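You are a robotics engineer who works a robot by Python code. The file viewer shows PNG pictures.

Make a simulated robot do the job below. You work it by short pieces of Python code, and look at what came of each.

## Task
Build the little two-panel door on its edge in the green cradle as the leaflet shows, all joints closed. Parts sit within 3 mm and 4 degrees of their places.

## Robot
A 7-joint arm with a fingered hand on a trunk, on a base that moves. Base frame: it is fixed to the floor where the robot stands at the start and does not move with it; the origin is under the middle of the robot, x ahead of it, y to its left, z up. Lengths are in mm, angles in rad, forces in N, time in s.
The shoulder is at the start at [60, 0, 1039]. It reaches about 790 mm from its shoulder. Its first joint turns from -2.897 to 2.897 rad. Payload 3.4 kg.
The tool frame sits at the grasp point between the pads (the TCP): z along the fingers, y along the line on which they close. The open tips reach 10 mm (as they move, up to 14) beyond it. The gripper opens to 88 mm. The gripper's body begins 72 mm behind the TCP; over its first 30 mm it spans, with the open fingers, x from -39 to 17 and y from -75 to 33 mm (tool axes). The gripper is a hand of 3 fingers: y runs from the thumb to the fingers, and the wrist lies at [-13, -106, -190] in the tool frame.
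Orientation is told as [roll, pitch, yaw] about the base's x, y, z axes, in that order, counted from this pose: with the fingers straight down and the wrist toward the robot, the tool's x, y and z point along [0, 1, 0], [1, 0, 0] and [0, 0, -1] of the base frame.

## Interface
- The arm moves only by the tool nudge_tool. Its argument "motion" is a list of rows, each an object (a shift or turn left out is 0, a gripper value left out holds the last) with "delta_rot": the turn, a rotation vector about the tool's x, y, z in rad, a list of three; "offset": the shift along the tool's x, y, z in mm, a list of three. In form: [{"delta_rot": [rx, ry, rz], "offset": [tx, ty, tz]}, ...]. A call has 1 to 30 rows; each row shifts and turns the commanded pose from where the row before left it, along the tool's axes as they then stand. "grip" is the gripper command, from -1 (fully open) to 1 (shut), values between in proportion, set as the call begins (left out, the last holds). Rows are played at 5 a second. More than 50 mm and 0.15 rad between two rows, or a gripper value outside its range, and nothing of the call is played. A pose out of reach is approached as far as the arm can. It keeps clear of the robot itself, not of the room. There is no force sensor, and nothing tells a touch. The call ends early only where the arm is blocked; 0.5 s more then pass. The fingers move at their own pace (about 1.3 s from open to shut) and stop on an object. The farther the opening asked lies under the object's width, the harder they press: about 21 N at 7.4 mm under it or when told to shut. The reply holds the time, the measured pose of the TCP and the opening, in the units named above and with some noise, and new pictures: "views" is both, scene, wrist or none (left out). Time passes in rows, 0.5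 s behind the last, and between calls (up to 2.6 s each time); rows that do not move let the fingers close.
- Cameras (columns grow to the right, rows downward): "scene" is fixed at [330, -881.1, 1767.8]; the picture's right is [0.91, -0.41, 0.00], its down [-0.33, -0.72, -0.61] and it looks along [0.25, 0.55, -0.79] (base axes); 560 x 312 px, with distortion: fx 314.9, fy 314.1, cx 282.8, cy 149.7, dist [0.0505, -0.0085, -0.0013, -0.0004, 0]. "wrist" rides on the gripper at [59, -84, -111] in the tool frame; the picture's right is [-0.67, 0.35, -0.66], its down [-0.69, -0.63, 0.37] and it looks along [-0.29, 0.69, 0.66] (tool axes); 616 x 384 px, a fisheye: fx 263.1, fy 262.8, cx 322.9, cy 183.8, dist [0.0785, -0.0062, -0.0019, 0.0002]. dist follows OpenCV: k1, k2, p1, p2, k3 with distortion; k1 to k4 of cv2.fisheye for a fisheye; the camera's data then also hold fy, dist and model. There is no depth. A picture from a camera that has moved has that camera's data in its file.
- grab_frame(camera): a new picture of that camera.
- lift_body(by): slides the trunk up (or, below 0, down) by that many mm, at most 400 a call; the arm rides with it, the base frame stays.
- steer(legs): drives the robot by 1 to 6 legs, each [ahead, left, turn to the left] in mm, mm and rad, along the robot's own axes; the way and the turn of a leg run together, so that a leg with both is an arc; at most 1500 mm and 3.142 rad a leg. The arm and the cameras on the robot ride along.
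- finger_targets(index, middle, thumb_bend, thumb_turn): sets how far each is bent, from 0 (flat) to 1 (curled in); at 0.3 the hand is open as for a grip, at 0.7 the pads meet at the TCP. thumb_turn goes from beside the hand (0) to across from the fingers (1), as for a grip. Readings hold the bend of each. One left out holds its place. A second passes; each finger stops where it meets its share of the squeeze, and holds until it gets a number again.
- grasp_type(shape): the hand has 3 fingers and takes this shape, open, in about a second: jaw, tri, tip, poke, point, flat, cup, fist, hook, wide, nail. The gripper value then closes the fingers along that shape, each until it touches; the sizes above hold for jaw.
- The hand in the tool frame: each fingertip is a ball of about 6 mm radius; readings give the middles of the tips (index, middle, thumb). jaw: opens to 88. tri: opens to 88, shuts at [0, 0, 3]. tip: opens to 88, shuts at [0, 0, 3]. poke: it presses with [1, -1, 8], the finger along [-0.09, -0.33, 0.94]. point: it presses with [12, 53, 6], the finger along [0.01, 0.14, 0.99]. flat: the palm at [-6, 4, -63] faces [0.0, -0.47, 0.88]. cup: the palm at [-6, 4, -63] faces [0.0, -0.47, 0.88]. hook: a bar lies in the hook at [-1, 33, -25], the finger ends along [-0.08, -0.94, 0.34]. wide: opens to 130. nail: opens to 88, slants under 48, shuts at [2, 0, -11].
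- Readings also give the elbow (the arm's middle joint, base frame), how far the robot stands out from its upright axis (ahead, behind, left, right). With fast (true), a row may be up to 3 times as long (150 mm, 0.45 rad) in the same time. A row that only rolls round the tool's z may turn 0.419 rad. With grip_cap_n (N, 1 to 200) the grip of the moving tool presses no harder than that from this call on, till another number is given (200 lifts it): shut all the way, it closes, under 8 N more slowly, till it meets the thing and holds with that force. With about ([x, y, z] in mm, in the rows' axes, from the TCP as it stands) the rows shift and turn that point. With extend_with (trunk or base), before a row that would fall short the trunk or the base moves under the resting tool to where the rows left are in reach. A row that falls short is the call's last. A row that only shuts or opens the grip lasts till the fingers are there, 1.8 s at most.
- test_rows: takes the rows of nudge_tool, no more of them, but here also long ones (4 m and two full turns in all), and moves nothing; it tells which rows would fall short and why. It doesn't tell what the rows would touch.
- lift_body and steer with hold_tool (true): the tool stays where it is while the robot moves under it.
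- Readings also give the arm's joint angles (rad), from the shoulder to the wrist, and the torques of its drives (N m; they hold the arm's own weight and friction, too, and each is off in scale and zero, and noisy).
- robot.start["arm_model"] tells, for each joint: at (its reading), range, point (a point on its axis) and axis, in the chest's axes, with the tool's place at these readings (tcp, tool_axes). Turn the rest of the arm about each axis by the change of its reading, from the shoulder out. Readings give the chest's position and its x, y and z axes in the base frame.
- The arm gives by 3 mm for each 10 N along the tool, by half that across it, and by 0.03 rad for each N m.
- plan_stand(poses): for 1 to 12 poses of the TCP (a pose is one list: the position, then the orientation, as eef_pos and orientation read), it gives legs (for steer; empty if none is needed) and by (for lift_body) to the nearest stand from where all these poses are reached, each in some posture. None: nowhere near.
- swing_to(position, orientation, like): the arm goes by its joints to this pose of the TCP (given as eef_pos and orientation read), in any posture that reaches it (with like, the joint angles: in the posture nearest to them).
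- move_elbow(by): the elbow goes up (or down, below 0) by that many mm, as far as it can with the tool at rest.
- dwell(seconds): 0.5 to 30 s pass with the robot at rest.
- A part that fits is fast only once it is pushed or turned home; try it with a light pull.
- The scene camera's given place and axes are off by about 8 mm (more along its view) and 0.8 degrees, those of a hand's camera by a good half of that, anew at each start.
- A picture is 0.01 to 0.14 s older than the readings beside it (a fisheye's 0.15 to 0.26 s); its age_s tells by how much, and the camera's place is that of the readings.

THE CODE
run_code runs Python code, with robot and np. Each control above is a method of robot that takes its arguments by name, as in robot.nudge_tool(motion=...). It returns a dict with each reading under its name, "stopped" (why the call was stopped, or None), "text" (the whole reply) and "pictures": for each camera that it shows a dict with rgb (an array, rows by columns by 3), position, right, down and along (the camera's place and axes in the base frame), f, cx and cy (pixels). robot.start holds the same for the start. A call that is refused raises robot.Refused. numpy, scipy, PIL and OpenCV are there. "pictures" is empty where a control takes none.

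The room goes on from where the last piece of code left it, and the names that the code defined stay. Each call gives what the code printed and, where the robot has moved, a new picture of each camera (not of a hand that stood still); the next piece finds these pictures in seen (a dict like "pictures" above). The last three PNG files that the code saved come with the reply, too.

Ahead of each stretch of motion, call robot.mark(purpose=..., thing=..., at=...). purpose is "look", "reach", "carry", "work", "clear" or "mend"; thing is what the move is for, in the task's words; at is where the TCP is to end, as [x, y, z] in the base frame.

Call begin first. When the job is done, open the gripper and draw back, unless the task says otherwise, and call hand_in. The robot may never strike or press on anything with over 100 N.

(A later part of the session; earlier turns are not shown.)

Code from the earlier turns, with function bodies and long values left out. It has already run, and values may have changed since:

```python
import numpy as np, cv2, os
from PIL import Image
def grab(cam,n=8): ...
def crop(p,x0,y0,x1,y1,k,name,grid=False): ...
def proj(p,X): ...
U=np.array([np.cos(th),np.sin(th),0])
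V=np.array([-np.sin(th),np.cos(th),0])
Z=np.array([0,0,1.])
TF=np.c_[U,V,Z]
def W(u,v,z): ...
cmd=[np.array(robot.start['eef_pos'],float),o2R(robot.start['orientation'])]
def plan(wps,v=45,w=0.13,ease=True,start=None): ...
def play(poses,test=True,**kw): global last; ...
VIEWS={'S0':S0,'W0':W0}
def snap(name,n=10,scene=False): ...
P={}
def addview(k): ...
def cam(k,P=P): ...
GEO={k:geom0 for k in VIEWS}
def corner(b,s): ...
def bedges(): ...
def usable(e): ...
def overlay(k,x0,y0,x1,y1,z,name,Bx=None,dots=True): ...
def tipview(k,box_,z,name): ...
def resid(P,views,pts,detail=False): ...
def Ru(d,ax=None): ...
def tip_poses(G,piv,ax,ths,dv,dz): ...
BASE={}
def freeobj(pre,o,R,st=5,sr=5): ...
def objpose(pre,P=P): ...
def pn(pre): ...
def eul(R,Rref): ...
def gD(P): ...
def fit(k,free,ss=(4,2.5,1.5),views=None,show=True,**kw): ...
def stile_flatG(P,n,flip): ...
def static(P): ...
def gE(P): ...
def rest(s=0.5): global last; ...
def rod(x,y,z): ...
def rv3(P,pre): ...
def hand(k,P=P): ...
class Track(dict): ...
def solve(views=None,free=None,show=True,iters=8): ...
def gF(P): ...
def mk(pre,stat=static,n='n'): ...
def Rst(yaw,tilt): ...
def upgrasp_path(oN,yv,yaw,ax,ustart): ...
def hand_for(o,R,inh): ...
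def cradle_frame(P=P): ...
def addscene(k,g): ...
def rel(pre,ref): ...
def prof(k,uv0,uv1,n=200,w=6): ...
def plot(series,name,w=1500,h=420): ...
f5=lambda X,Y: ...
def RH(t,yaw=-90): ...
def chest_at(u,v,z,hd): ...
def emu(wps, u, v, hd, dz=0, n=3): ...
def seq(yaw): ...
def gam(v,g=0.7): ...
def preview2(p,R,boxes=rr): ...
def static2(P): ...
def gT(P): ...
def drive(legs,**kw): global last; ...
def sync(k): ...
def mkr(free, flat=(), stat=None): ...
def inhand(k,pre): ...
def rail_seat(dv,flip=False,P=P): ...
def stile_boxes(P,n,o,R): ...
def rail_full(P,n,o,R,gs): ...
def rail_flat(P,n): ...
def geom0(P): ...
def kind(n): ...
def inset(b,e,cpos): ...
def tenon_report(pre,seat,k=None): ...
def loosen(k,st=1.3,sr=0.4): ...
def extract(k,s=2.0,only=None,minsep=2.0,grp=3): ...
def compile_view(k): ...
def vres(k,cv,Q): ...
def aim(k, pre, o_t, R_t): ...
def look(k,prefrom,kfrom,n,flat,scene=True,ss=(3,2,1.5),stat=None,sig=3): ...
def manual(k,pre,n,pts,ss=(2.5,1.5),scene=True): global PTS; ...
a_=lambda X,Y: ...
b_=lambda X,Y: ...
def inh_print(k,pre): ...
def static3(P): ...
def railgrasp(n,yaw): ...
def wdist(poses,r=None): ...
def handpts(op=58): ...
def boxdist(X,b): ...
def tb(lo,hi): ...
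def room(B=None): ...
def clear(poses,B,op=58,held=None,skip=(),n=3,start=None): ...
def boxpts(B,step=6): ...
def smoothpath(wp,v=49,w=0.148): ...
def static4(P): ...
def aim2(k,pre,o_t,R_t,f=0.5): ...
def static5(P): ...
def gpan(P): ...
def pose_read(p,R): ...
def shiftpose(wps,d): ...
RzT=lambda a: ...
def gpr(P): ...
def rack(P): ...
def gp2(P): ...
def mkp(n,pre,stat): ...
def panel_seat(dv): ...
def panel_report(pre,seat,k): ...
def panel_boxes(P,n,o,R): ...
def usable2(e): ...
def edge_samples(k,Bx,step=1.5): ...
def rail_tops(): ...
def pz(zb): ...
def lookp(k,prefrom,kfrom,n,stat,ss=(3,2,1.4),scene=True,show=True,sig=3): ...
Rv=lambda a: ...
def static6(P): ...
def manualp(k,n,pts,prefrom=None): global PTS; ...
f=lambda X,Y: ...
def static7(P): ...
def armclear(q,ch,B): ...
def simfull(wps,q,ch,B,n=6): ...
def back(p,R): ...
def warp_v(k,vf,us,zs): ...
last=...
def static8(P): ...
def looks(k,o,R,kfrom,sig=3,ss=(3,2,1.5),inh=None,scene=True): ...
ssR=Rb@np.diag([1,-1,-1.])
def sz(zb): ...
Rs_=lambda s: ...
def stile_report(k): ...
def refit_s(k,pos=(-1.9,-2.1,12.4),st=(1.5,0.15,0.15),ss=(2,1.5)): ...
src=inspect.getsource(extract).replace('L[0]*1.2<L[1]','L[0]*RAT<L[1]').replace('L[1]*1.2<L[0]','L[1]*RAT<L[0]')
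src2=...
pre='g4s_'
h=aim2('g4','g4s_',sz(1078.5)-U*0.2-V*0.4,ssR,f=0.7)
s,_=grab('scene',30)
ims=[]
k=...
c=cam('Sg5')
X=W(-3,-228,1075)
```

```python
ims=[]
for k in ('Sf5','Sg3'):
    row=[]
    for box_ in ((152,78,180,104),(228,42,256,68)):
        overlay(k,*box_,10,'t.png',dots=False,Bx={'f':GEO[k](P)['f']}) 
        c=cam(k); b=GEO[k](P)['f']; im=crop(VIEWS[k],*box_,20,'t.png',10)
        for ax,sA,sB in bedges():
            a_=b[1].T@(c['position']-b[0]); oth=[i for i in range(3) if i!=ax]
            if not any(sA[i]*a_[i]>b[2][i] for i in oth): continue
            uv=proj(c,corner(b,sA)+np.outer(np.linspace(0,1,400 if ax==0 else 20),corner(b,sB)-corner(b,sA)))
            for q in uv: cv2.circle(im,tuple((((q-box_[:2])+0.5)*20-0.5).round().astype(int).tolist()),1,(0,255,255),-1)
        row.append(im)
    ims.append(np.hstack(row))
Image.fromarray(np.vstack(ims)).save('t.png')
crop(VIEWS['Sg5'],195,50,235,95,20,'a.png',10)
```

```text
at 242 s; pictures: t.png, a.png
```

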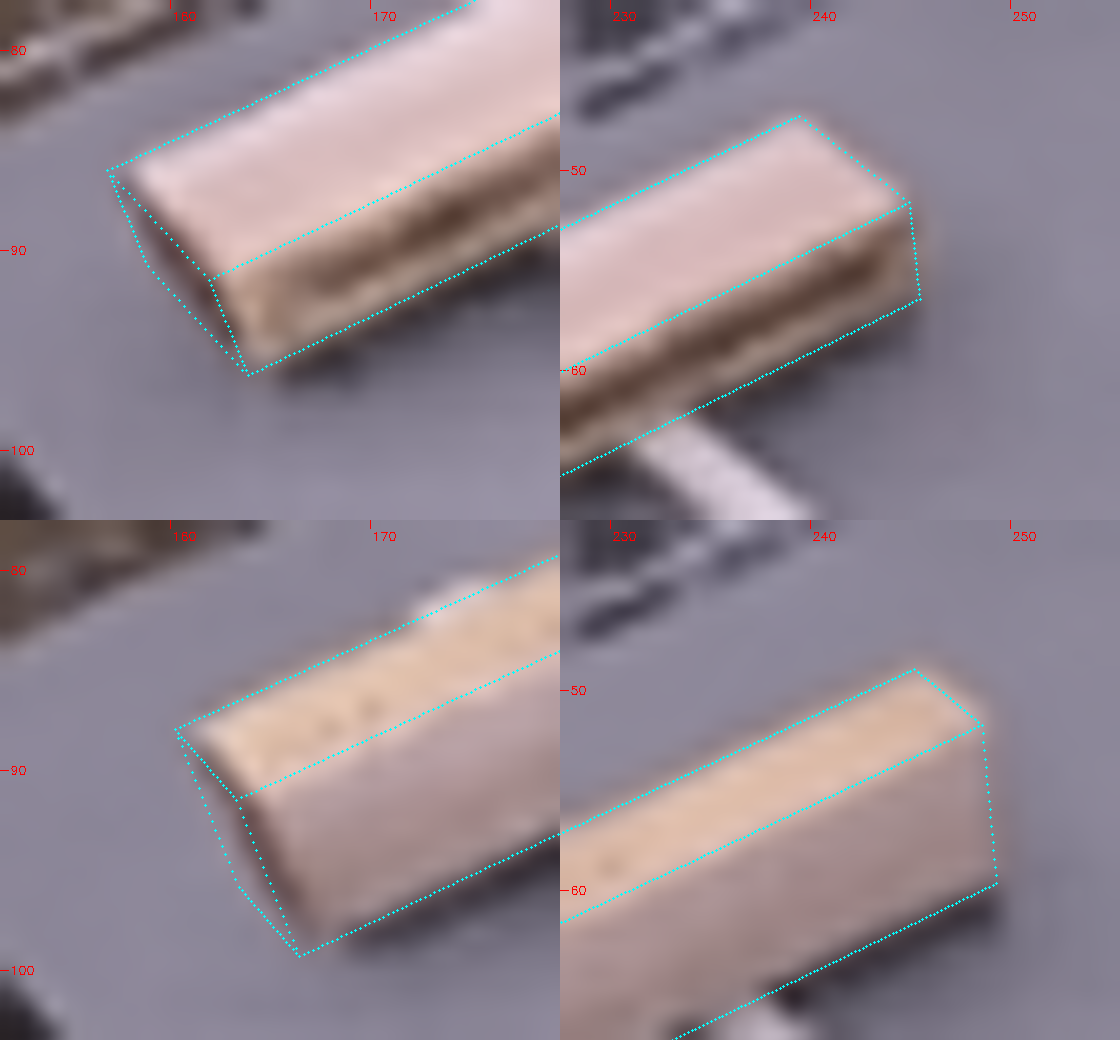

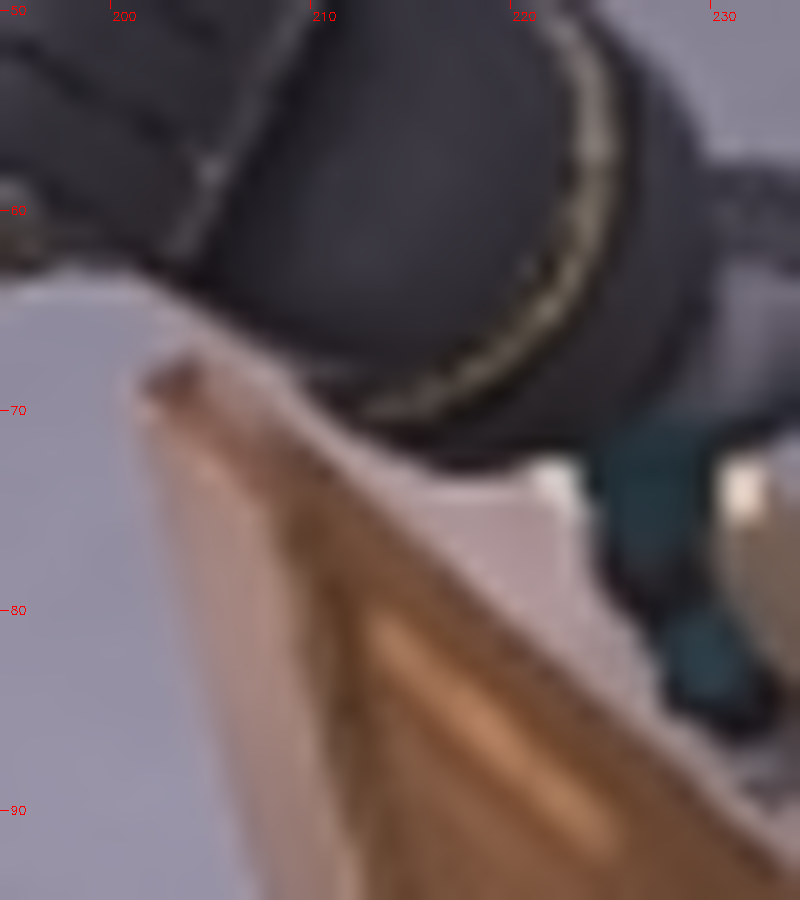

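```python
def fit_s(k,dv0=0,ss=(1.8,1.4,1.2),pinch=None,show=True):
    pre=k+'s_'; o,R=objpose(pre); freeobj(pre,o+V*dv0,R,(8,3,3),3)
    for s in ss:
        extract(k,s=s,minsep=1.5,only=lambda e:not(e['n']=='f' and e['ax']!=0))
        extract('S'+k,s=s,minsep=1.0,grp=2)
        det=solve([k,'S'+k],pn(pre)+pn(k+'_'),show=False)
    if show: print([(d[0],d[2],d[3],d[4],d[5]) for d in det if d[1]=='f'])
    stile_report(k); return det
det=fit_s('g4',9); det=fit_s('g5',5.5)
print([(d[1],d[2],d[3],d[4],d[5]) for d in det if d[1]=='r2' and d[0]=='Sg5'])
overlay('Sg5',255,95,305,165,14,'b.png'); overlay('g5',380,280,490,384,8,'a.png')
```

```text
[('g4', (-1, -1, -1), (1, -1, -1), 71, -0.24), ('g4', (-1, -1, 1), (1, -1, 1), 56, 0.03), ('g4', (-1, -1, 1), (1, -1, 1), 2, 0.27), ('g4', (-1, -1, 1), (1, -1, 1), 6, -0.24), ('g4', (-1, 1, 1), (1, 1, 1), 47, -0.0), ('Sg4', (-1, -1, -1), (1, -1, -1), 16, 0.16), ('Sg4', (-1, -1, 1), (1, -1, 1), 18, -0.0), ('Sg4', (-1, 1, 1), (1, 1, 1), 10, -0.77), ('Sg4', (-1, -1, -1), (-1, 1, -1), 3, 0.06), ('Sg4', (-1, -1, 1), (-1, 1, 1), 3, 0.56), ('Sg4', (-1, -1, -1), (-1, -1, 1), 2, -0.26), ('Sg4', (-1, 1, -1), (-1, 1, 1), 2, -0.1)]
mouths (du,dv,z) L [   0.4  208.8 1101. ] M [  -1.3   11.5 1099. ] R [  -2.9 -185.8 1097. ] rot [ 0.6   1.03 -0.48] sig [0.84, 0.45, 0.32, 0.34, 0.15, 0.21]
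  tips in stile [[-2.2, -9.4, -17.1], [-16.3, -9.9, -17.2], [-7.4, -8.6, 16.5]] hand-cmd [-0.72  0.12 20.54] [ 0.51  0.83 -0.58] in hand [ 7.63 -2.7  11.86] [0.94 0.56 0.47]
[('g5', (-1, -1, -1), (1, -1, -1), 76, -0.22), ('g5', (-1, -1, 1), (1, -1, 1), 85, -0.12), ('g5', (-1, -1, 1), (1, -1, 1), 2, 0.47), ('g5', (-1, -1, 1), (1, -1, 1), 6, -0.12), ('g5', (-1, 1, 1), (1, 1, 1), 75, -0.03), ('Sg5', (-1, -1, -1), (1, -1, -1), 15, 0.2), ('Sg5', (-1, -1, 1), (1, -1, 1), 18, 0.04), ('Sg5', (-1, 1, 1), (1, 1, 1), 4, 0.24), ('Sg5', (-1, -1, -1), (-1, 1, -1), 2, 0.05), ('Sg5', (-1, -1, 1), (-1, 1, 1), 1, 0.7), ('Sg5', (-1, -1, -1), (-1, -1, 1), 2, 0.13), ('Sg5', (-1, 1, -1), (-1, 1, 1), 2, -0.17)]
mouths (du,dv,z) L [   0.4  206.5 1074.8] M [   1.4    9.2 1076.4] R [   2.3 -188.1 1077.9] rot [-0.44 -1.17  0.28] sig [0.93, 0.48, 0.34, 0.36, 0.17, 0.23]
  tips in stile [[0.0, -10.6, -15.7], [-14.1, -11.0, -15.8], [-5.0, -10.5, 17.9]] hand-cmd [-0.71  0.8  -0.43] [-0.   -0.08  0.04] in hand [ 5.23 -1.05 13.48] [-0.35  0.04  0.32]
[('r2', (-1, -1, -1), (1, -1, -1), 11, -0.32), ('r2', (-1, -1, 1), (1, -1, 1), 11, 0.03), ('r2', (-1, 1, 1), (1, 1, 1), 2, -0.35), ('r2', (-1, -1, 1), (-1, 1, 1), 2, -1.03), ('r2', (1, -1, -1), (1, 1, -1), 2, 0.29), ('r2', (1, -1, 1), (1, 1, 1), 1, -0.52), ('r2', (1, -1, 1), (1, 1, 1), 2, 0.38), ('r2', (-1, -1, -1), (-1, -1, 1), 1, 0.11), ('r2', (1, -1, -1), (1, -1, 1), 1, 0.18), ('r2', (1, -1, -1), (1, -1, 1), 1, 0.34)]
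at 242 s; pictures: b.png, a.png
```

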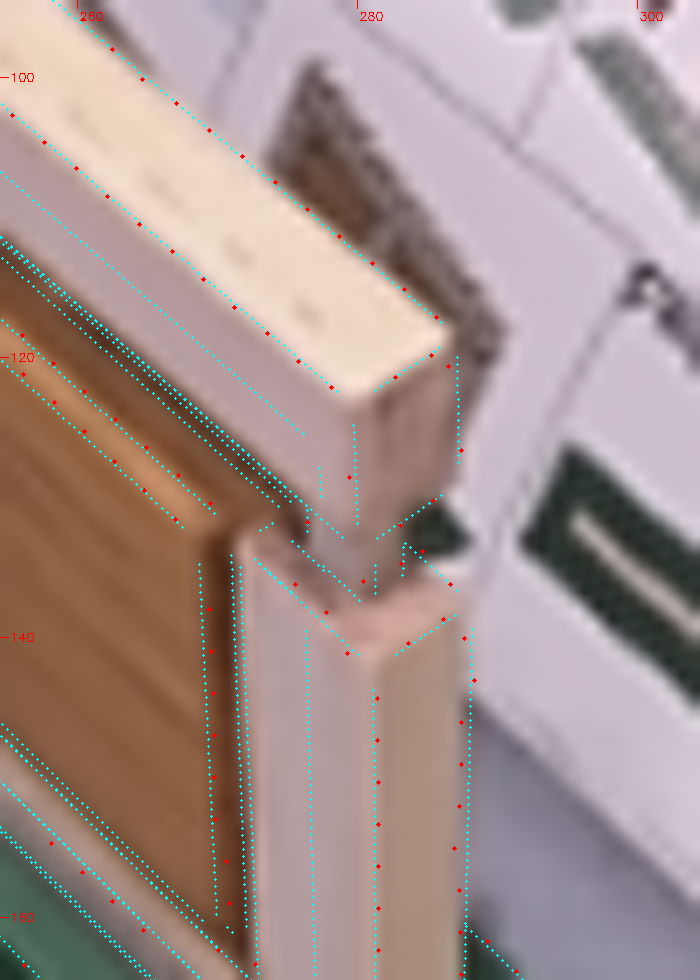

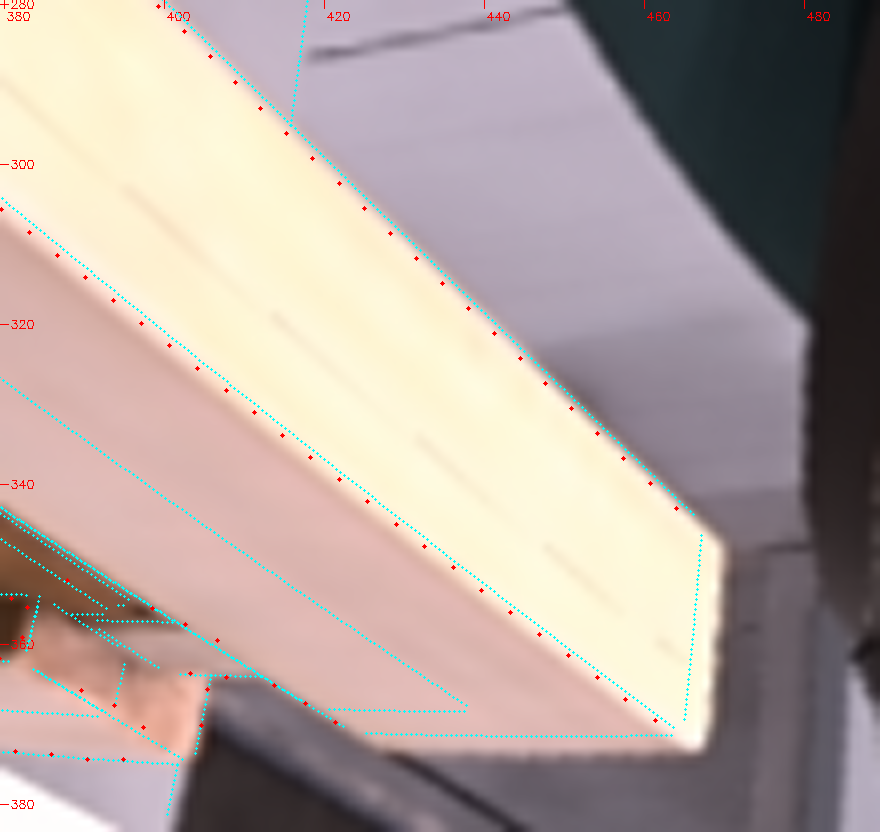

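```python
def fit_j(k,dv_s,pinch=(-2.1,12.4),sp=0.4):
    pre=k+'s_'; o,R=objpose(pre); p,Rh=hand(k); x=(Rh.T@(o-p))[0]
    o0=o.copy()
    freeobj(pre,p+Rh@np.array([dv_s[0],*pinch]),R,(10,sp,sp),3); BASE[pre]=(o0+Rh[:,0]*(dv_s[0]-x),R); extract(k,s=1.8,minsep=1.5)
    BASE[pre]=(o0+Rh[:,0]*(dv_s[1]-x),R); extract('S'+k,s=1.3,minsep=1.0,grp=2)
    BASE[pre]=(p+Rh@np.array([2,*pinch]),R)
    det=solve([k,'S'+k],pn(pre),show=False,iters=15)
    print([(d[0],''.join('-' if a!=b else('m' if a<0 else 'p') for a,b in zip(d[2],d[3])),d[4],d[5],d[6]) for d in det if d[1]=='f'])
    stile_report(k); res=objpose(pre); freeobj(pre,o0,R,3,3); return res
for BLOOM in (0,0.35):
    print('BLOOM',BLOOM); r5=fit_j('g5',(-2,5.2),sp=0.5); r4=fit_j('g4',(-3.5,7.6),sp=0.5)
```

```text
BLOOM 0
[('g5', '-mm', 76, 0.03, 0.22), ('g5', '-mp', 87, -0.51, 0.23), ('g5', '-mp', 3, 0.2, 0.71), ('g5', '-mp', 2, 0.64, 0.1), ('g5', '-pp', 73, -0.02, 0.21), ('g5', 'm-p', 9, -0.07, 0.19), ('g5', 'mm-', 5, 0.01, 0.11), ('Sg5', '-mm', 15, 0.26, 0.14), ('Sg5', '-mp', 18, 0.16, 0.06), ('Sg5', '-pp', 4, 0.22, 0.28), ('Sg5', 'm-m', 2, 0.02, 0.4), ('Sg5', 'm-p', 1, 0.63, 0.0), ('Sg5', 'mm-', 2, 0.11, 0.04), ('Sg5', 'mp-', 2, -0.08, 0.07)]
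mouths (du,dv,z) L [   0.6  204.4 1075. ] M [   0.6    7.1 1077.8] R [   0.7 -190.2 1080.5] rot [-0.79 -1.59  0.03] sig [0.41, 0.26, 0.18, 0.29, 0.06, 0.08]
  tips in stile [[2.0, -9.1, -16.7], [-12.1, -9.4, -16.8], [-3.2, -9.3, 16.9]] hand-cmd [-0.71  0.8  -0.43] [-0.   -0.08  0.04] in hand [ 3.24 -1.95 12.07] [-0.77 -0.32  0.57]
[('g4', '-mm', 76, 0.11, 0.33), ('g4', '-mp', 84, -0.77, 0.31), ('g4', '-mp', 2, 0.41, 0.01), ('g4', '-mp', 8, 1.85, 0.63), ('g4', '-pp', 55, -0.31, 0.76), ('g4', 'm-p', 9, -0.08, 0.34), ('g4', 'mm-', 5, -0.03, 0.08), ('Sg4', '-mm', 16, 0.26, 0.14), ('Sg4', '-mp', 18, 0.13, 0.07), ('Sg4', '-pp', 12, -0.77, 0.7), ('Sg4', 'm-m', 3, 0.19, 0.13), ('Sg4', 'm-p', 3, 0.48, 0.23), ('Sg4', 'mm-', 2, -0.2, 0.04), ('Sg4', 'mp-', 2, 0.19, 0.27)]
mouths (du,dv,z) L [   2.3  205.1 1098.9] M [  -1.5    7.9 1099.7] R [  -5.4 -189.4 1100.5] rot [-0.23  0.61 -1.11] sig [0.36, 0.26, 0.2, 0.3, 0.07, 0.08]
  tips in stile [[1.1, -8.5, -17.6], [-13.0, -8.8, -17.8], [-4.4, -8.0, 15.9]] hand-cmd [-0.72  0.12 20.54] [ 0.51  0.83 -0.58] in hand [ 4.34 -3.08 11.14] [ 0.52 -0.28  1.09]
BLOOM 0.35
[('g5', '-mm', 76, -0.04, 0.21), ('g5', '-mp', 87, -0.24, 0.21), ('g5', '-mp', 3, 0.12, 0.71), ('g5', '-mp', 2, 0.59, 0.1), ('g5', '-pp', 73, 0.01, 0.23), ('g5', 'm-p', 9, -0.09, 0.18), ('g5', 'mm-', 5, 0.03, 0.1), ('Sg5', '-mm', 15, 0.27, 0.14), ('Sg5', '-mp', 18, 0.16, 0.06), ('Sg5', '-pp', 4, 0.25, 0.28), ('Sg5', 'm-m', 2, -0.02, 0.41), ('Sg5', 'm-p', 1, 0.58, 0.0), ('Sg5', 'mm-', 2, 0.1, 0.03), ('Sg5', 'mp-', 2, -0.08, 0.08)]
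mouths (du,dv,z) L [   0.8  204.6 1074.7] M [   0.7    7.3 1077.5] R [   0.6 -190.  1080.2] rot [-0.8  -1.41 -0.01] sig [0.41, 0.26, 0.18, 0.29, 0.06, 0.08]
  tips in stile [[1.9, -9.4, -16.5], [-12.2, -9.7, -16.6], [-3.4, -9.5, 17.1]] hand-cmd [-0.71  0.8  -0.43] [-0.   -0.08  0.04] in hand [ 3.43 -1.82 12.37] [-0.59 -0.33  0.61]
[('g4', '-mm', 76, 0.2, 0.33), ('g4', '-mp', 84, -0.55, 0.26), ('g4', '-mp', 2, 0.32, 0.01), ('g4', '-mp', 8, 1.75, 0.63), ('g4', '-pp', 55, -0.25, 0.78), ('g4', 'm-p', 9, -0.17, 0.36), ('g4', 'mm-', 5, -0.01, 0.09), ('Sg4', '-mm', 16, 0.27, 0.14), ('Sg4', '-mp', 18, 0.12, 0.07), ('Sg4', '-pp', 12, -0.74, 0.71), ('Sg4', 'm-m', 3, 0.16, 0.13), ('Sg4', 'm-p', 3, 0.47, 0.24), ('Sg4', 'mm-', 2, -0.18, 0.04), ('Sg4', 'mp-', 2, 0.2, 0.28)]
mouths (du,dv,z) L [   2.4  205.3 1098.6] M [  -1.5    8.  1099.4] R [  -5.4 -189.2 1100.3] rot [-0.23  0.81 -1.13] sig [0.36, 0.26, 0.2, 0.3, 0.07, 0.08]
  tips in stile [[1.0, -8.9, -17.4], [-13.1, -9.2, -17.7], [-4.5, -8.2, 16.1]] hand-cmd [-0.72  0.12 20.54] [ 0.51  0.83 -0.58] in hand [ 4.48 -2.95 11.41] [ 0.71 -0.28  1.11]
at 242 s; pictures: none, as the robot has not moved
```

```python
BLOOM=0.3
freeobj('g5s_',*r5,3,3)
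tgt=sz(1078.0)-U*0.1
h=aim2('g5','g5s_',tgt,Rv(-0.7)@ssR,f=0.8); print((h[0]-cmd[0])@TF,eul(h[1],cmd[1]))
robot.mark(purpose='carry',thing='top stile',at=[float(x) for x in h[0]])
play(plan([h],v=2.2,w=0.005)); rest(0.8)
def looks2(k,kfrom,ss=(2.2,1.6,1.3),sp=0.5,pinch=(-2.0,12.4)):
    snap(k,scene=False); s,_=grab('scene',24); del s['ims']; s['r']=last; VIEWS['S'+k]=s
    addview(k); loosen(k,1.5,0.4); I_=inhand(kfrom,kfrom+'s_')
    for a in 'xyz':
        for b in 'tr': P[k+'_'+b+a]=P[kfrom+'_'+b+a]
    pre=k+'s_'; GEO[k]=mk(pre,static8,'f'); addscene('S'+k,GEO[k])
    for it in range(2):
        p,Rh=hand(k); freeobj(pre,p+Rh@I_[0],Rh@I_[1],3,3); extract(k,s=(3,1.6)[it],minsep=1.5,only=lambda e:e['n'][0]!='f'); solve([k],pn(k+'_'),show=False)
    p,Rh=hand(k); freeobj(pre,p+Rh@np.array([I_[0][0],*pinch]),Rh@I_[1],(2,sp,sp),3)
    for s in ss:
        extract(k,s=s,minsep=1.5); extract('S'+k,s=min(s,1.4),minsep=1.0,grp=2); det=solve([k,'S'+k],pn(pre),show=False)
    print([(d[0],''.join('-' if a!=b else('m' if a<0 else 'p') for a,b in zip(d[2],d[3])),d[4],d[5]) for d in det if d[1]=='f']); stile_report(k)
looks2('g6','g5')
overlay('g6',20,0,500,384,2.5,'o.png'); overlay('Sg6',266,108,296,150,13,'t.png',dots=False); a=np.array(Image.open('t.png')); b=crop(VIEWS['Sg6'],266,108,296,150,13,'t.png',10); Image.fromarray(np.hstack([b,a])).save('t.png')
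```

```text
hand-cmd [-0.71  0.8  -0.43] [-0.   -0.08  0.04]
[-0.23 -7.22  0.39] [0.8  0.71 0.02]
t 243.1 stopped None tcp(T) [  -0.56  -11.19 1115.1 ] err(T) [1.13 0.14 2.1 ] rot err deg [ 0.19 -0.04 -0.16] width 18.2 bend [0.62, 0.61, 0.58, 1.0]
  q [0.389, 0.543, -0.852, 1.379, 1.07, 1.232, -1.395] tq [-0.48, -9.67, -2.81, -5.45, 0.82, 0.04, -0.08] elbow [-228.  261. 1326.] chest [21.1, 79.1, 1114.0] tips [[5.3, 14.7, 3.0], [-9.4, 16.0, 2.3], [0.2, -18.9, 2.8]]
t 243.9 stopped None tcp(T) [  -0.84  -11.42 1115.1 ] err(T) [ 0.86 -0.09  2.1 ] rot err deg [ 0.19 -0.04 -0.16] width 18.2 bend [0.62, 0.61, 0.58, 1.0]
  q [0.389, 0.543, -0.852, 1.379, 1.07, 1.23, -1.395] tq [-0.16, -10.08, -2.6, -5.64, 0.75, -0.03, -0.05] elbow [-228.  261. 1326.] chest [21.0, 79.0, 1113.9] tips [[5.3, 14.7, 3.0], [-8.8, 14.6, 4.1], [0.2, -18.9, 2.8]]
[('g6', '-mm', 74, -0.04), ('g6', '-mp', 90, -0.2), ('g6', '-mp', 1, 0.82), ('g6', '-mp', 7, 0.05), ('g6', '-pp', 97, -0.01), ('g6', 'm-p', 9, -0.06), ('g6', 'mm-', 5, 0.0), ('Sg6', '-mm', 16, 0.17), ('Sg6', '-mp', 18, 0.07), ('Sg6', '-pp', 9, 0.13), ('Sg6', 'm-m', 2, -0.18), ('Sg6', 'm-p', 1, 1.09), ('Sg6', 'mm-', 2, 0.14), ('Sg6', 'mp-', 1, -1.09)]
mouths (du,dv,z) L [   0.1  196.7 1077.9] M [   0.2   -0.6 1078.4] R [   0.4 -197.9 1078.9] rot [-0.15 -1.08  0.04] sig [0.49, 0.26, 0.19, 0.28, 0.06, 0.08]
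  tips in stile [[2.7, -9.4, -16.5], [-11.4, -8.1, -16.5], [-2.5, -9.5, 17.1]] hand-cmd [-0.15 -0.08  0.43] [ 0.18 -0.27 -0.03] in hand [ 2.5  -1.84 12.38] [-0.7  -0.65  0.53]
at 244 s; pictures: scene, wrist, o.png, t.png
```

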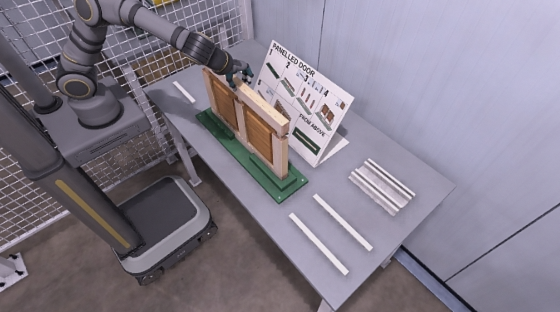

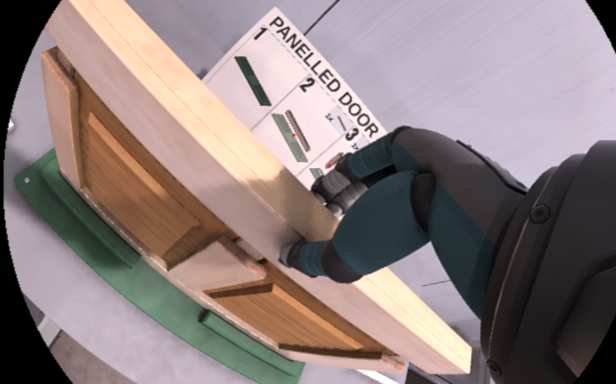

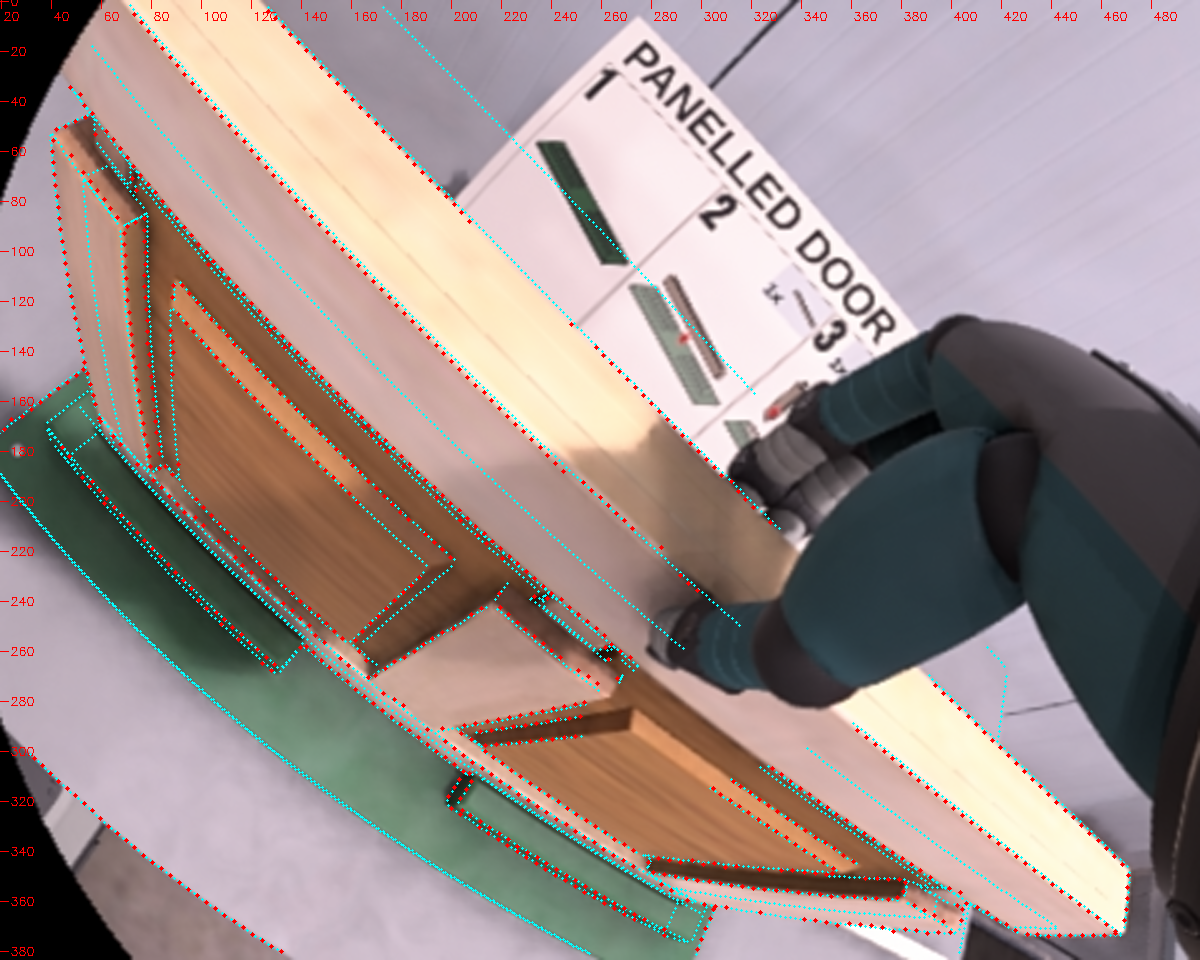

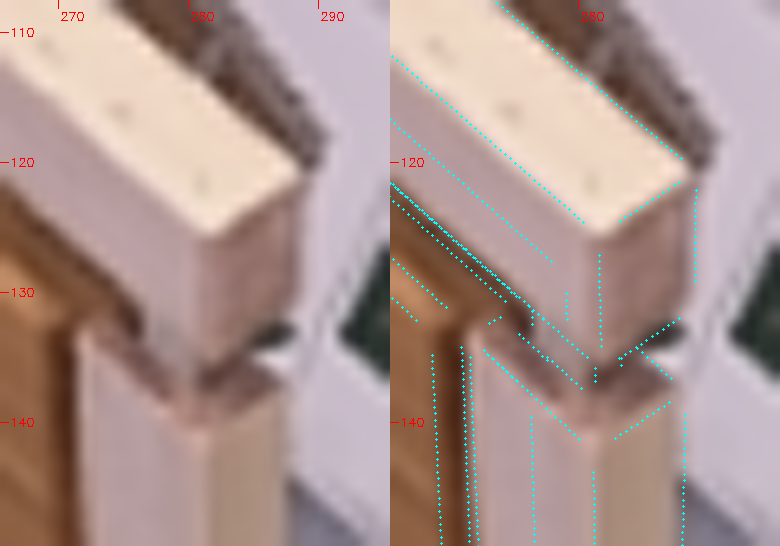

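```python
c=cmd[0]+V*0.8; Rn=Rv(0.5)@cmd[1]
robot.mark(purpose='work',thing='top stile',at=[float(x) for x in c-Z*9.5])
play(plan([(c-Z*2,Rn),(c-Z*9.5,Rn)],v=2)); rest(0.5)
looks2('g7','g6')
overlay('g7',20,0,500,384,2.5,'o.png'); overlay('Sg7',266,108,296,150,13,'t.png',dots=False); a=np.array(Image.open('t.png')); b=crop(VIEWS['Sg7'],266,108,296,150,13,'t.png',10); Image.fromarray(np.hstack([b,a])).save('t.png')
```

```text
t 245.5 stopped None tcp(T) [  -1.28  -12.23 1105.8 ] err(T) [ 0.41 -1.7   2.3 ] rot err deg [ 0.08  0.14 -0.04] width 18.2 bend [0.62, 0.61, 0.58, 1.0]
  q [0.384, 0.548, -0.846, 1.4, 1.066, 1.213, -1.405] tq [-0.33, -9.52, -2.35, -5.82, 0.8, -0.1, -0.01] elbow [-224.  263. 1325.] chest [21.0, 79.0, 1113.9] tips [[5.3, 14.7, 3.0], [-8.8, 14.6, 4.1], [0.2, -18.9, 2.8]]
t 246.0 stopped None tcp(T) [  -0.9   -12.34 1105.5 ] err(T) [ 0.8  -1.81  2.  ] rot err deg [ 0.08  0.14 -0.04] width 18.2 bend [0.62, 0.61, 0.58, 1.0]
  q [0.384, 0.55, -0.846, 1.398, 1.066, 1.213, -1.405] tq [-0.04, -10.34, -2.65, -5.49, 0.72, -0.03, -0.06] elbow [-229.  262. 1323.] chest [21.0, 79.0, 1113.9] tips [[5.3, 14.7, 3.0], [-8.8, 14.6, 4.1], [0.2, -18.9, 2.8]]
[('g7', '-mm', 83, -0.02), ('g7', '-mp', 87, -0.26), ('g7', '-mp', 1, 0.69), ('g7', '-mp', 7, 0.05), ('g7', '-pp', 95, 0.06), ('g7', 'm-p', 8, -0.05), ('g7', 'mm-', 5, 0.03), ('Sg7', '-mm', 16, 0.2), ('Sg7', '-mp', 18, 0.03), ('Sg7', '-pp', 22, 0.11), ('Sg7', 'm-m', 2, -0.21), ('Sg7', 'm-p', 2, 0.46), ('Sg7', 'mm-', 2, -0.01), ('Sg7', 'mp-', 2, 0.07)]
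mouths (du,dv,z) L [   1.   198.7 1069.4] M [   0.3    1.4 1068.8] R [  -0.3 -195.9 1068.2] rot [ 0.18 -0.32 -0.18] sig [0.38, 0.26, 0.19, 0.29, 0.06, 0.08]
  tips in stile [[1.8, -9.4, -16.5], [-12.3, -8.2, -16.5], [-3.5, -9.5, 17.0]] hand-cmd [0.44 0.06 0.28] [ 0.17 -0.08 -0.04] in hand [ 3.5  -1.85 12.34] [-0.63 -0.33  0.74]
at 246 s; pictures: scene, wrist, o.png, t.png
```

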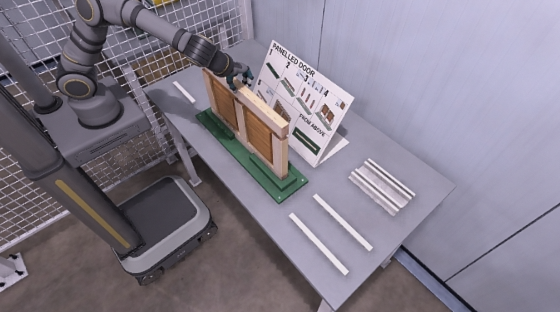

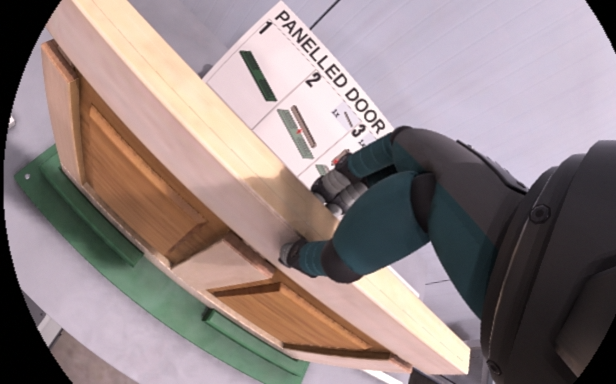

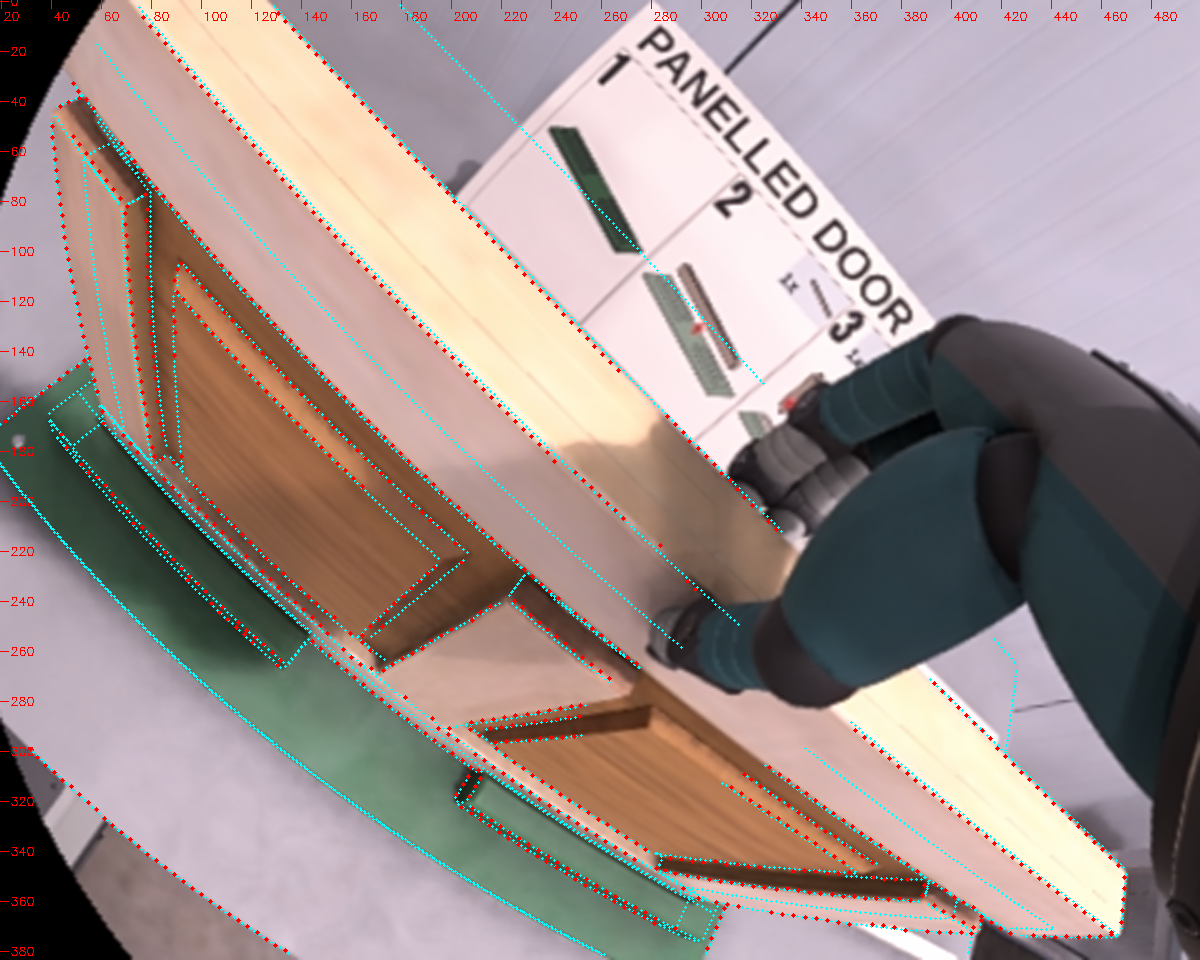

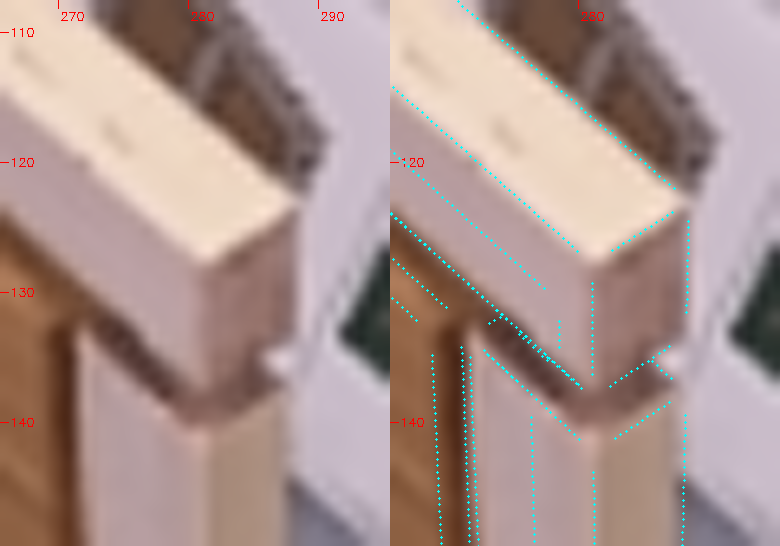

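```python
c=cmd[0]-V*0.4-U*0.3-Z*22.5
robot.mark(purpose='work',thing='top stile',at=[float(x) for x in c])
play(plan([(c,cmd[1])],v=2.6)); rest(0.5)
looks2('g8','g7')
overlay('g8',20,0,500,384,2.5,'o.png'); overlay('Sg8',266,108,296,150,13,'t.png',dots=False); a=np.array(Image.open('t.png')); b=crop(VIEWS['Sg8'],266,108,296,150,13,'t.png',10); Image.fromarray(np.hstack([b,a])).save('t.png')
crop(255*(np.clip(VIEWS['g8']['rgb'],0,255)/255)**0.8,20,0,500,384,2.5,'a.png',20)
```

```text
t 248.4 stopped None tcp(T) [   1.34   -9.66 1084.  ] err(T) [3.34 1.27 3.  ] rot err deg [ 0.02  0.03 -0.04] width 18.2 bend [0.62, 0.61, 0.58, 1.0]
  q [0.391, 0.565, -0.824, 1.44, 1.091, 1.171, -1.449] tq [0.17, -9.12, -2.39, -4.65, 0.53, -0.26, -0.13] elbow [-223.  260. 1322.] chest [20.8, 79.2, 1114.0] tips [[5.3, 14.7, 3.0], [-8.8, 14.6, 4.1], [0.2, -18.9, 2.8]]
t 248.9 stopped None tcp(T) [   1.4    -9.47 1083.8 ] err(T) [3.4  1.46 2.8 ] rot err deg [ 0.02  0.03 -0.04] width 18.2 bend [0.62, 0.61, 0.58, 1.0]
  q [0.389, 0.565, -0.824, 1.442, 1.091, 1.169, -1.449] tq [0.19, -8.54, -2.64, -4.59, 0.3, -0.22, -0.1] elbow [-223.  260. 1322.] chest [20.6, 79.3, 1114.0] tips [[5.3, 14.7, 3.0], [-8.8, 14.6, 4.1], [0.2, -18.9, 2.8]]
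[('g8', '-mm', 78, 0.03), ('g8', '-mp', 89, -0.26), ('g8', '-mp', 2, 0.65), ('g8', '-mp', 6, 0.04), ('g8', '-pp', 72, 0.0), ('g8', 'm-p', 8, -0.13), ('g8', 'mm-', 5, 0.03), ('Sg8', '-mm', 16, 0.28), ('Sg8', '-mp', 18, 0.15), ('Sg8', '-pp', 13, 0.22), ('Sg8', 'm-m', 2, -0.12), ('Sg8', 'm-p', 1, 0.26), ('Sg8', 'mm-', 2, 0.11)]
mouths (du,dv,z) L [   1.1  198.1 1046.8] M [   0.6    0.9 1048.2] R [   0.2 -196.4 1049.7] rot [-0.43 -0.49 -0.13] sig [0.47, 0.26, 0.19, 0.29, 0.06, 0.08]
  tips in stile [[2.4, -9.3, -16.4], [-11.7, -8.0, -16.4], [-2.9, -9.4, 17.2]] hand-cmd [0.81 0.75 2.11] [ 0.08 -0.22  0.  ] in hand [ 2.89 -1.73 12.25] [-0.66 -0.84  0.73]
at 249 s; pictures: scene, wrist, o.png, t.png, a.png
```

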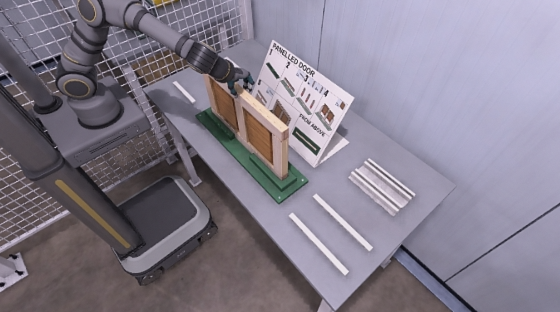

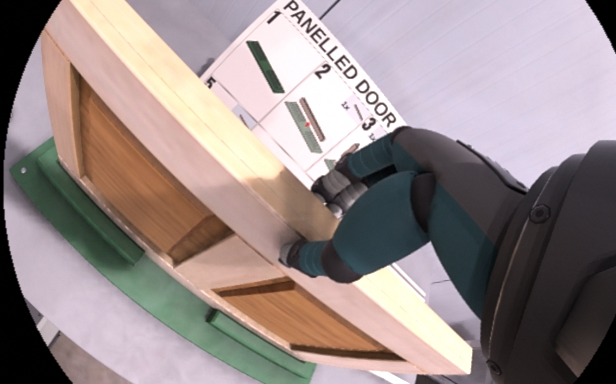

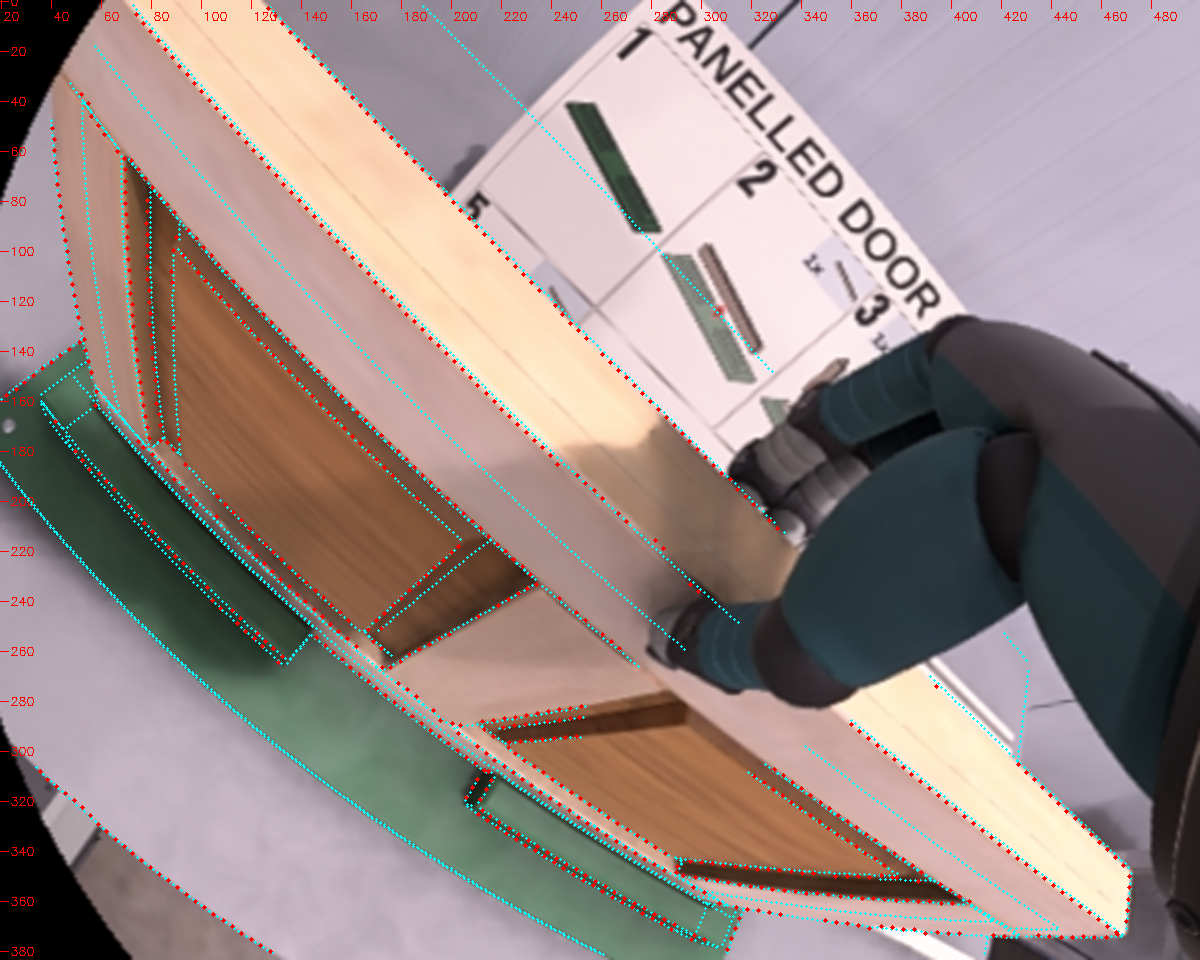

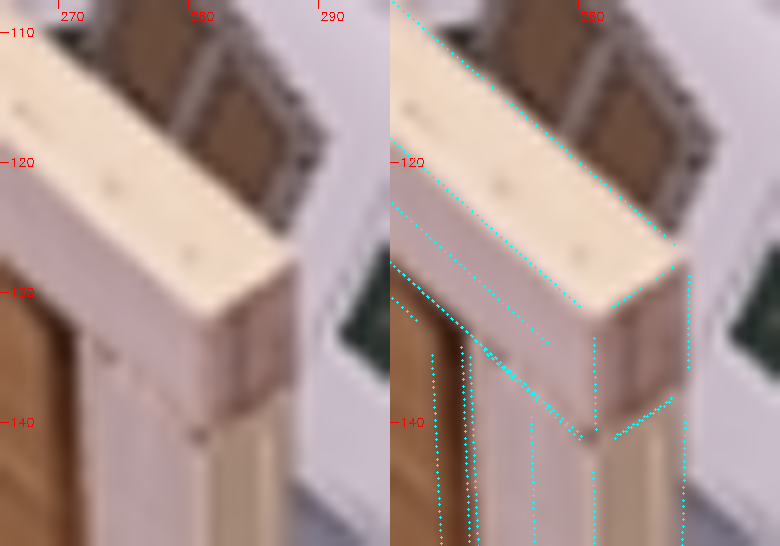

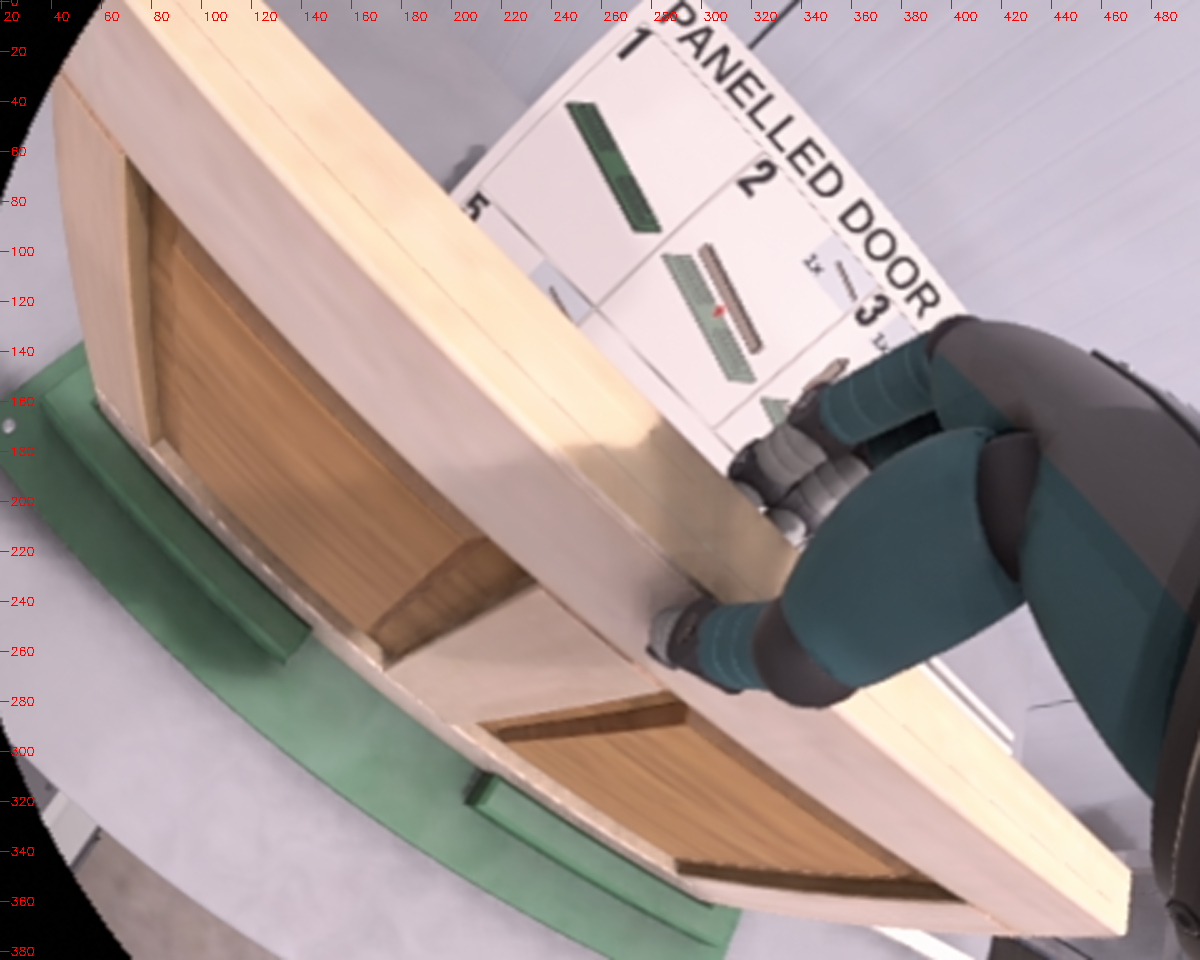

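```python
c=cmd[0]-U*0.5-V*0.3-Z*4.5
robot.mark(purpose='work',thing='top stile',at=[float(x) for x in c])
play(plan([(c,cmd[1])],v=2.6)); rest(0.5)
looks2('g9','g8')
crop(255*(np.clip(VIEWS['g9']['rgb'],0,255)/255)**0.8,20,0,500,384,2.5,'a.png',20)
crop(VIEWS['Sg9'],185,50,315,205,7,'b.png',20)
```

```text
t 249.9 stopped None tcp(T) [   0.1   -11.07 1084.1 ] err(T) [2.59 0.16 7.6 ] rot err deg [ 0.02 -0.09 -0.1 ] width 18.4 bend [0.62, 0.62, 0.58, 1.0]
  q [0.391, 0.565, -0.822, 1.445, 1.093, 1.166, -1.456] tq [0.79, -6.06, -2.37, -2.22, -0.49, -0.43, -0.23] elbow [-223.  260. 1322.] chest [18.7, 80.1, 1113.6] tips [[5.6, 15.3, 2.8], [-8.8, 14.6, 4.1], [0.2, -18.9, 2.8]]
t 250.4 stopped None tcp(T) [   0.19  -11.1  1084.1 ] err(T) [2.69 0.13 7.6 ] rot err deg [ 0.02 -0.09 -0.1 ] width 18.4 bend [0.62, 0.62, 0.58, 1.0]
  q [0.393, 0.565, -0.822, 1.445, 1.093, 1.166, -1.454] tq [0.76, -5.63, -2.43, -2.52, -0.5, -0.44, -0.19] elbow [-223.  260. 1322.] chest [18.8, 80.1, 1113.5] tips [[5.6, 15.3, 2.8], [-8.8, 14.6, 4.1], [0.2, -18.9, 2.8]]
[('g9', '-mm', 72, 0.07), ('g9', '-mp', 87, -0.23), ('g9', '-mp', 1, 0.72), ('g9', '-mp', 7, 0.13), ('g9', '-pp', 71, -0.03), ('g9', 'm-p', 9, -0.13), ('g9', 'mm-', 5, -0.01), ('Sg9', '-mm', 16, 0.15), ('Sg9', '-mp', 18, 0.02), ('Sg9', '-pp', 17, 0.13), ('Sg9', 'm-m', 2, -0.23), ('Sg9', 'm-p', 2, 0.07), ('Sg9', 'mm-', 2, 0.1), ('Sg9', 'mp-', 2, 0.17)]
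mouths (du,dv,z) L [   1.1  198.6 1046.3] M [   0.5    1.3 1047.9] R [  -0.  -196.  1049.5] rot [-0.46 -0.6  -0.17] sig [0.38, 0.25, 0.19, 0.29, 0.06, 0.08]
  tips in stile [[2.4, -9.0, -17.0], [-12.0, -7.5, -16.4], [-3.3, -8.9, 17.2]] hand-cmd [1.17 1.24 5.76] [-0.01 -0.21  0.01] in hand [ 3.19 -1.71 11.75] [-0.78 -0.79  0.79]
at 250 s; pictures: scene, wrist, a.png, b.png
```

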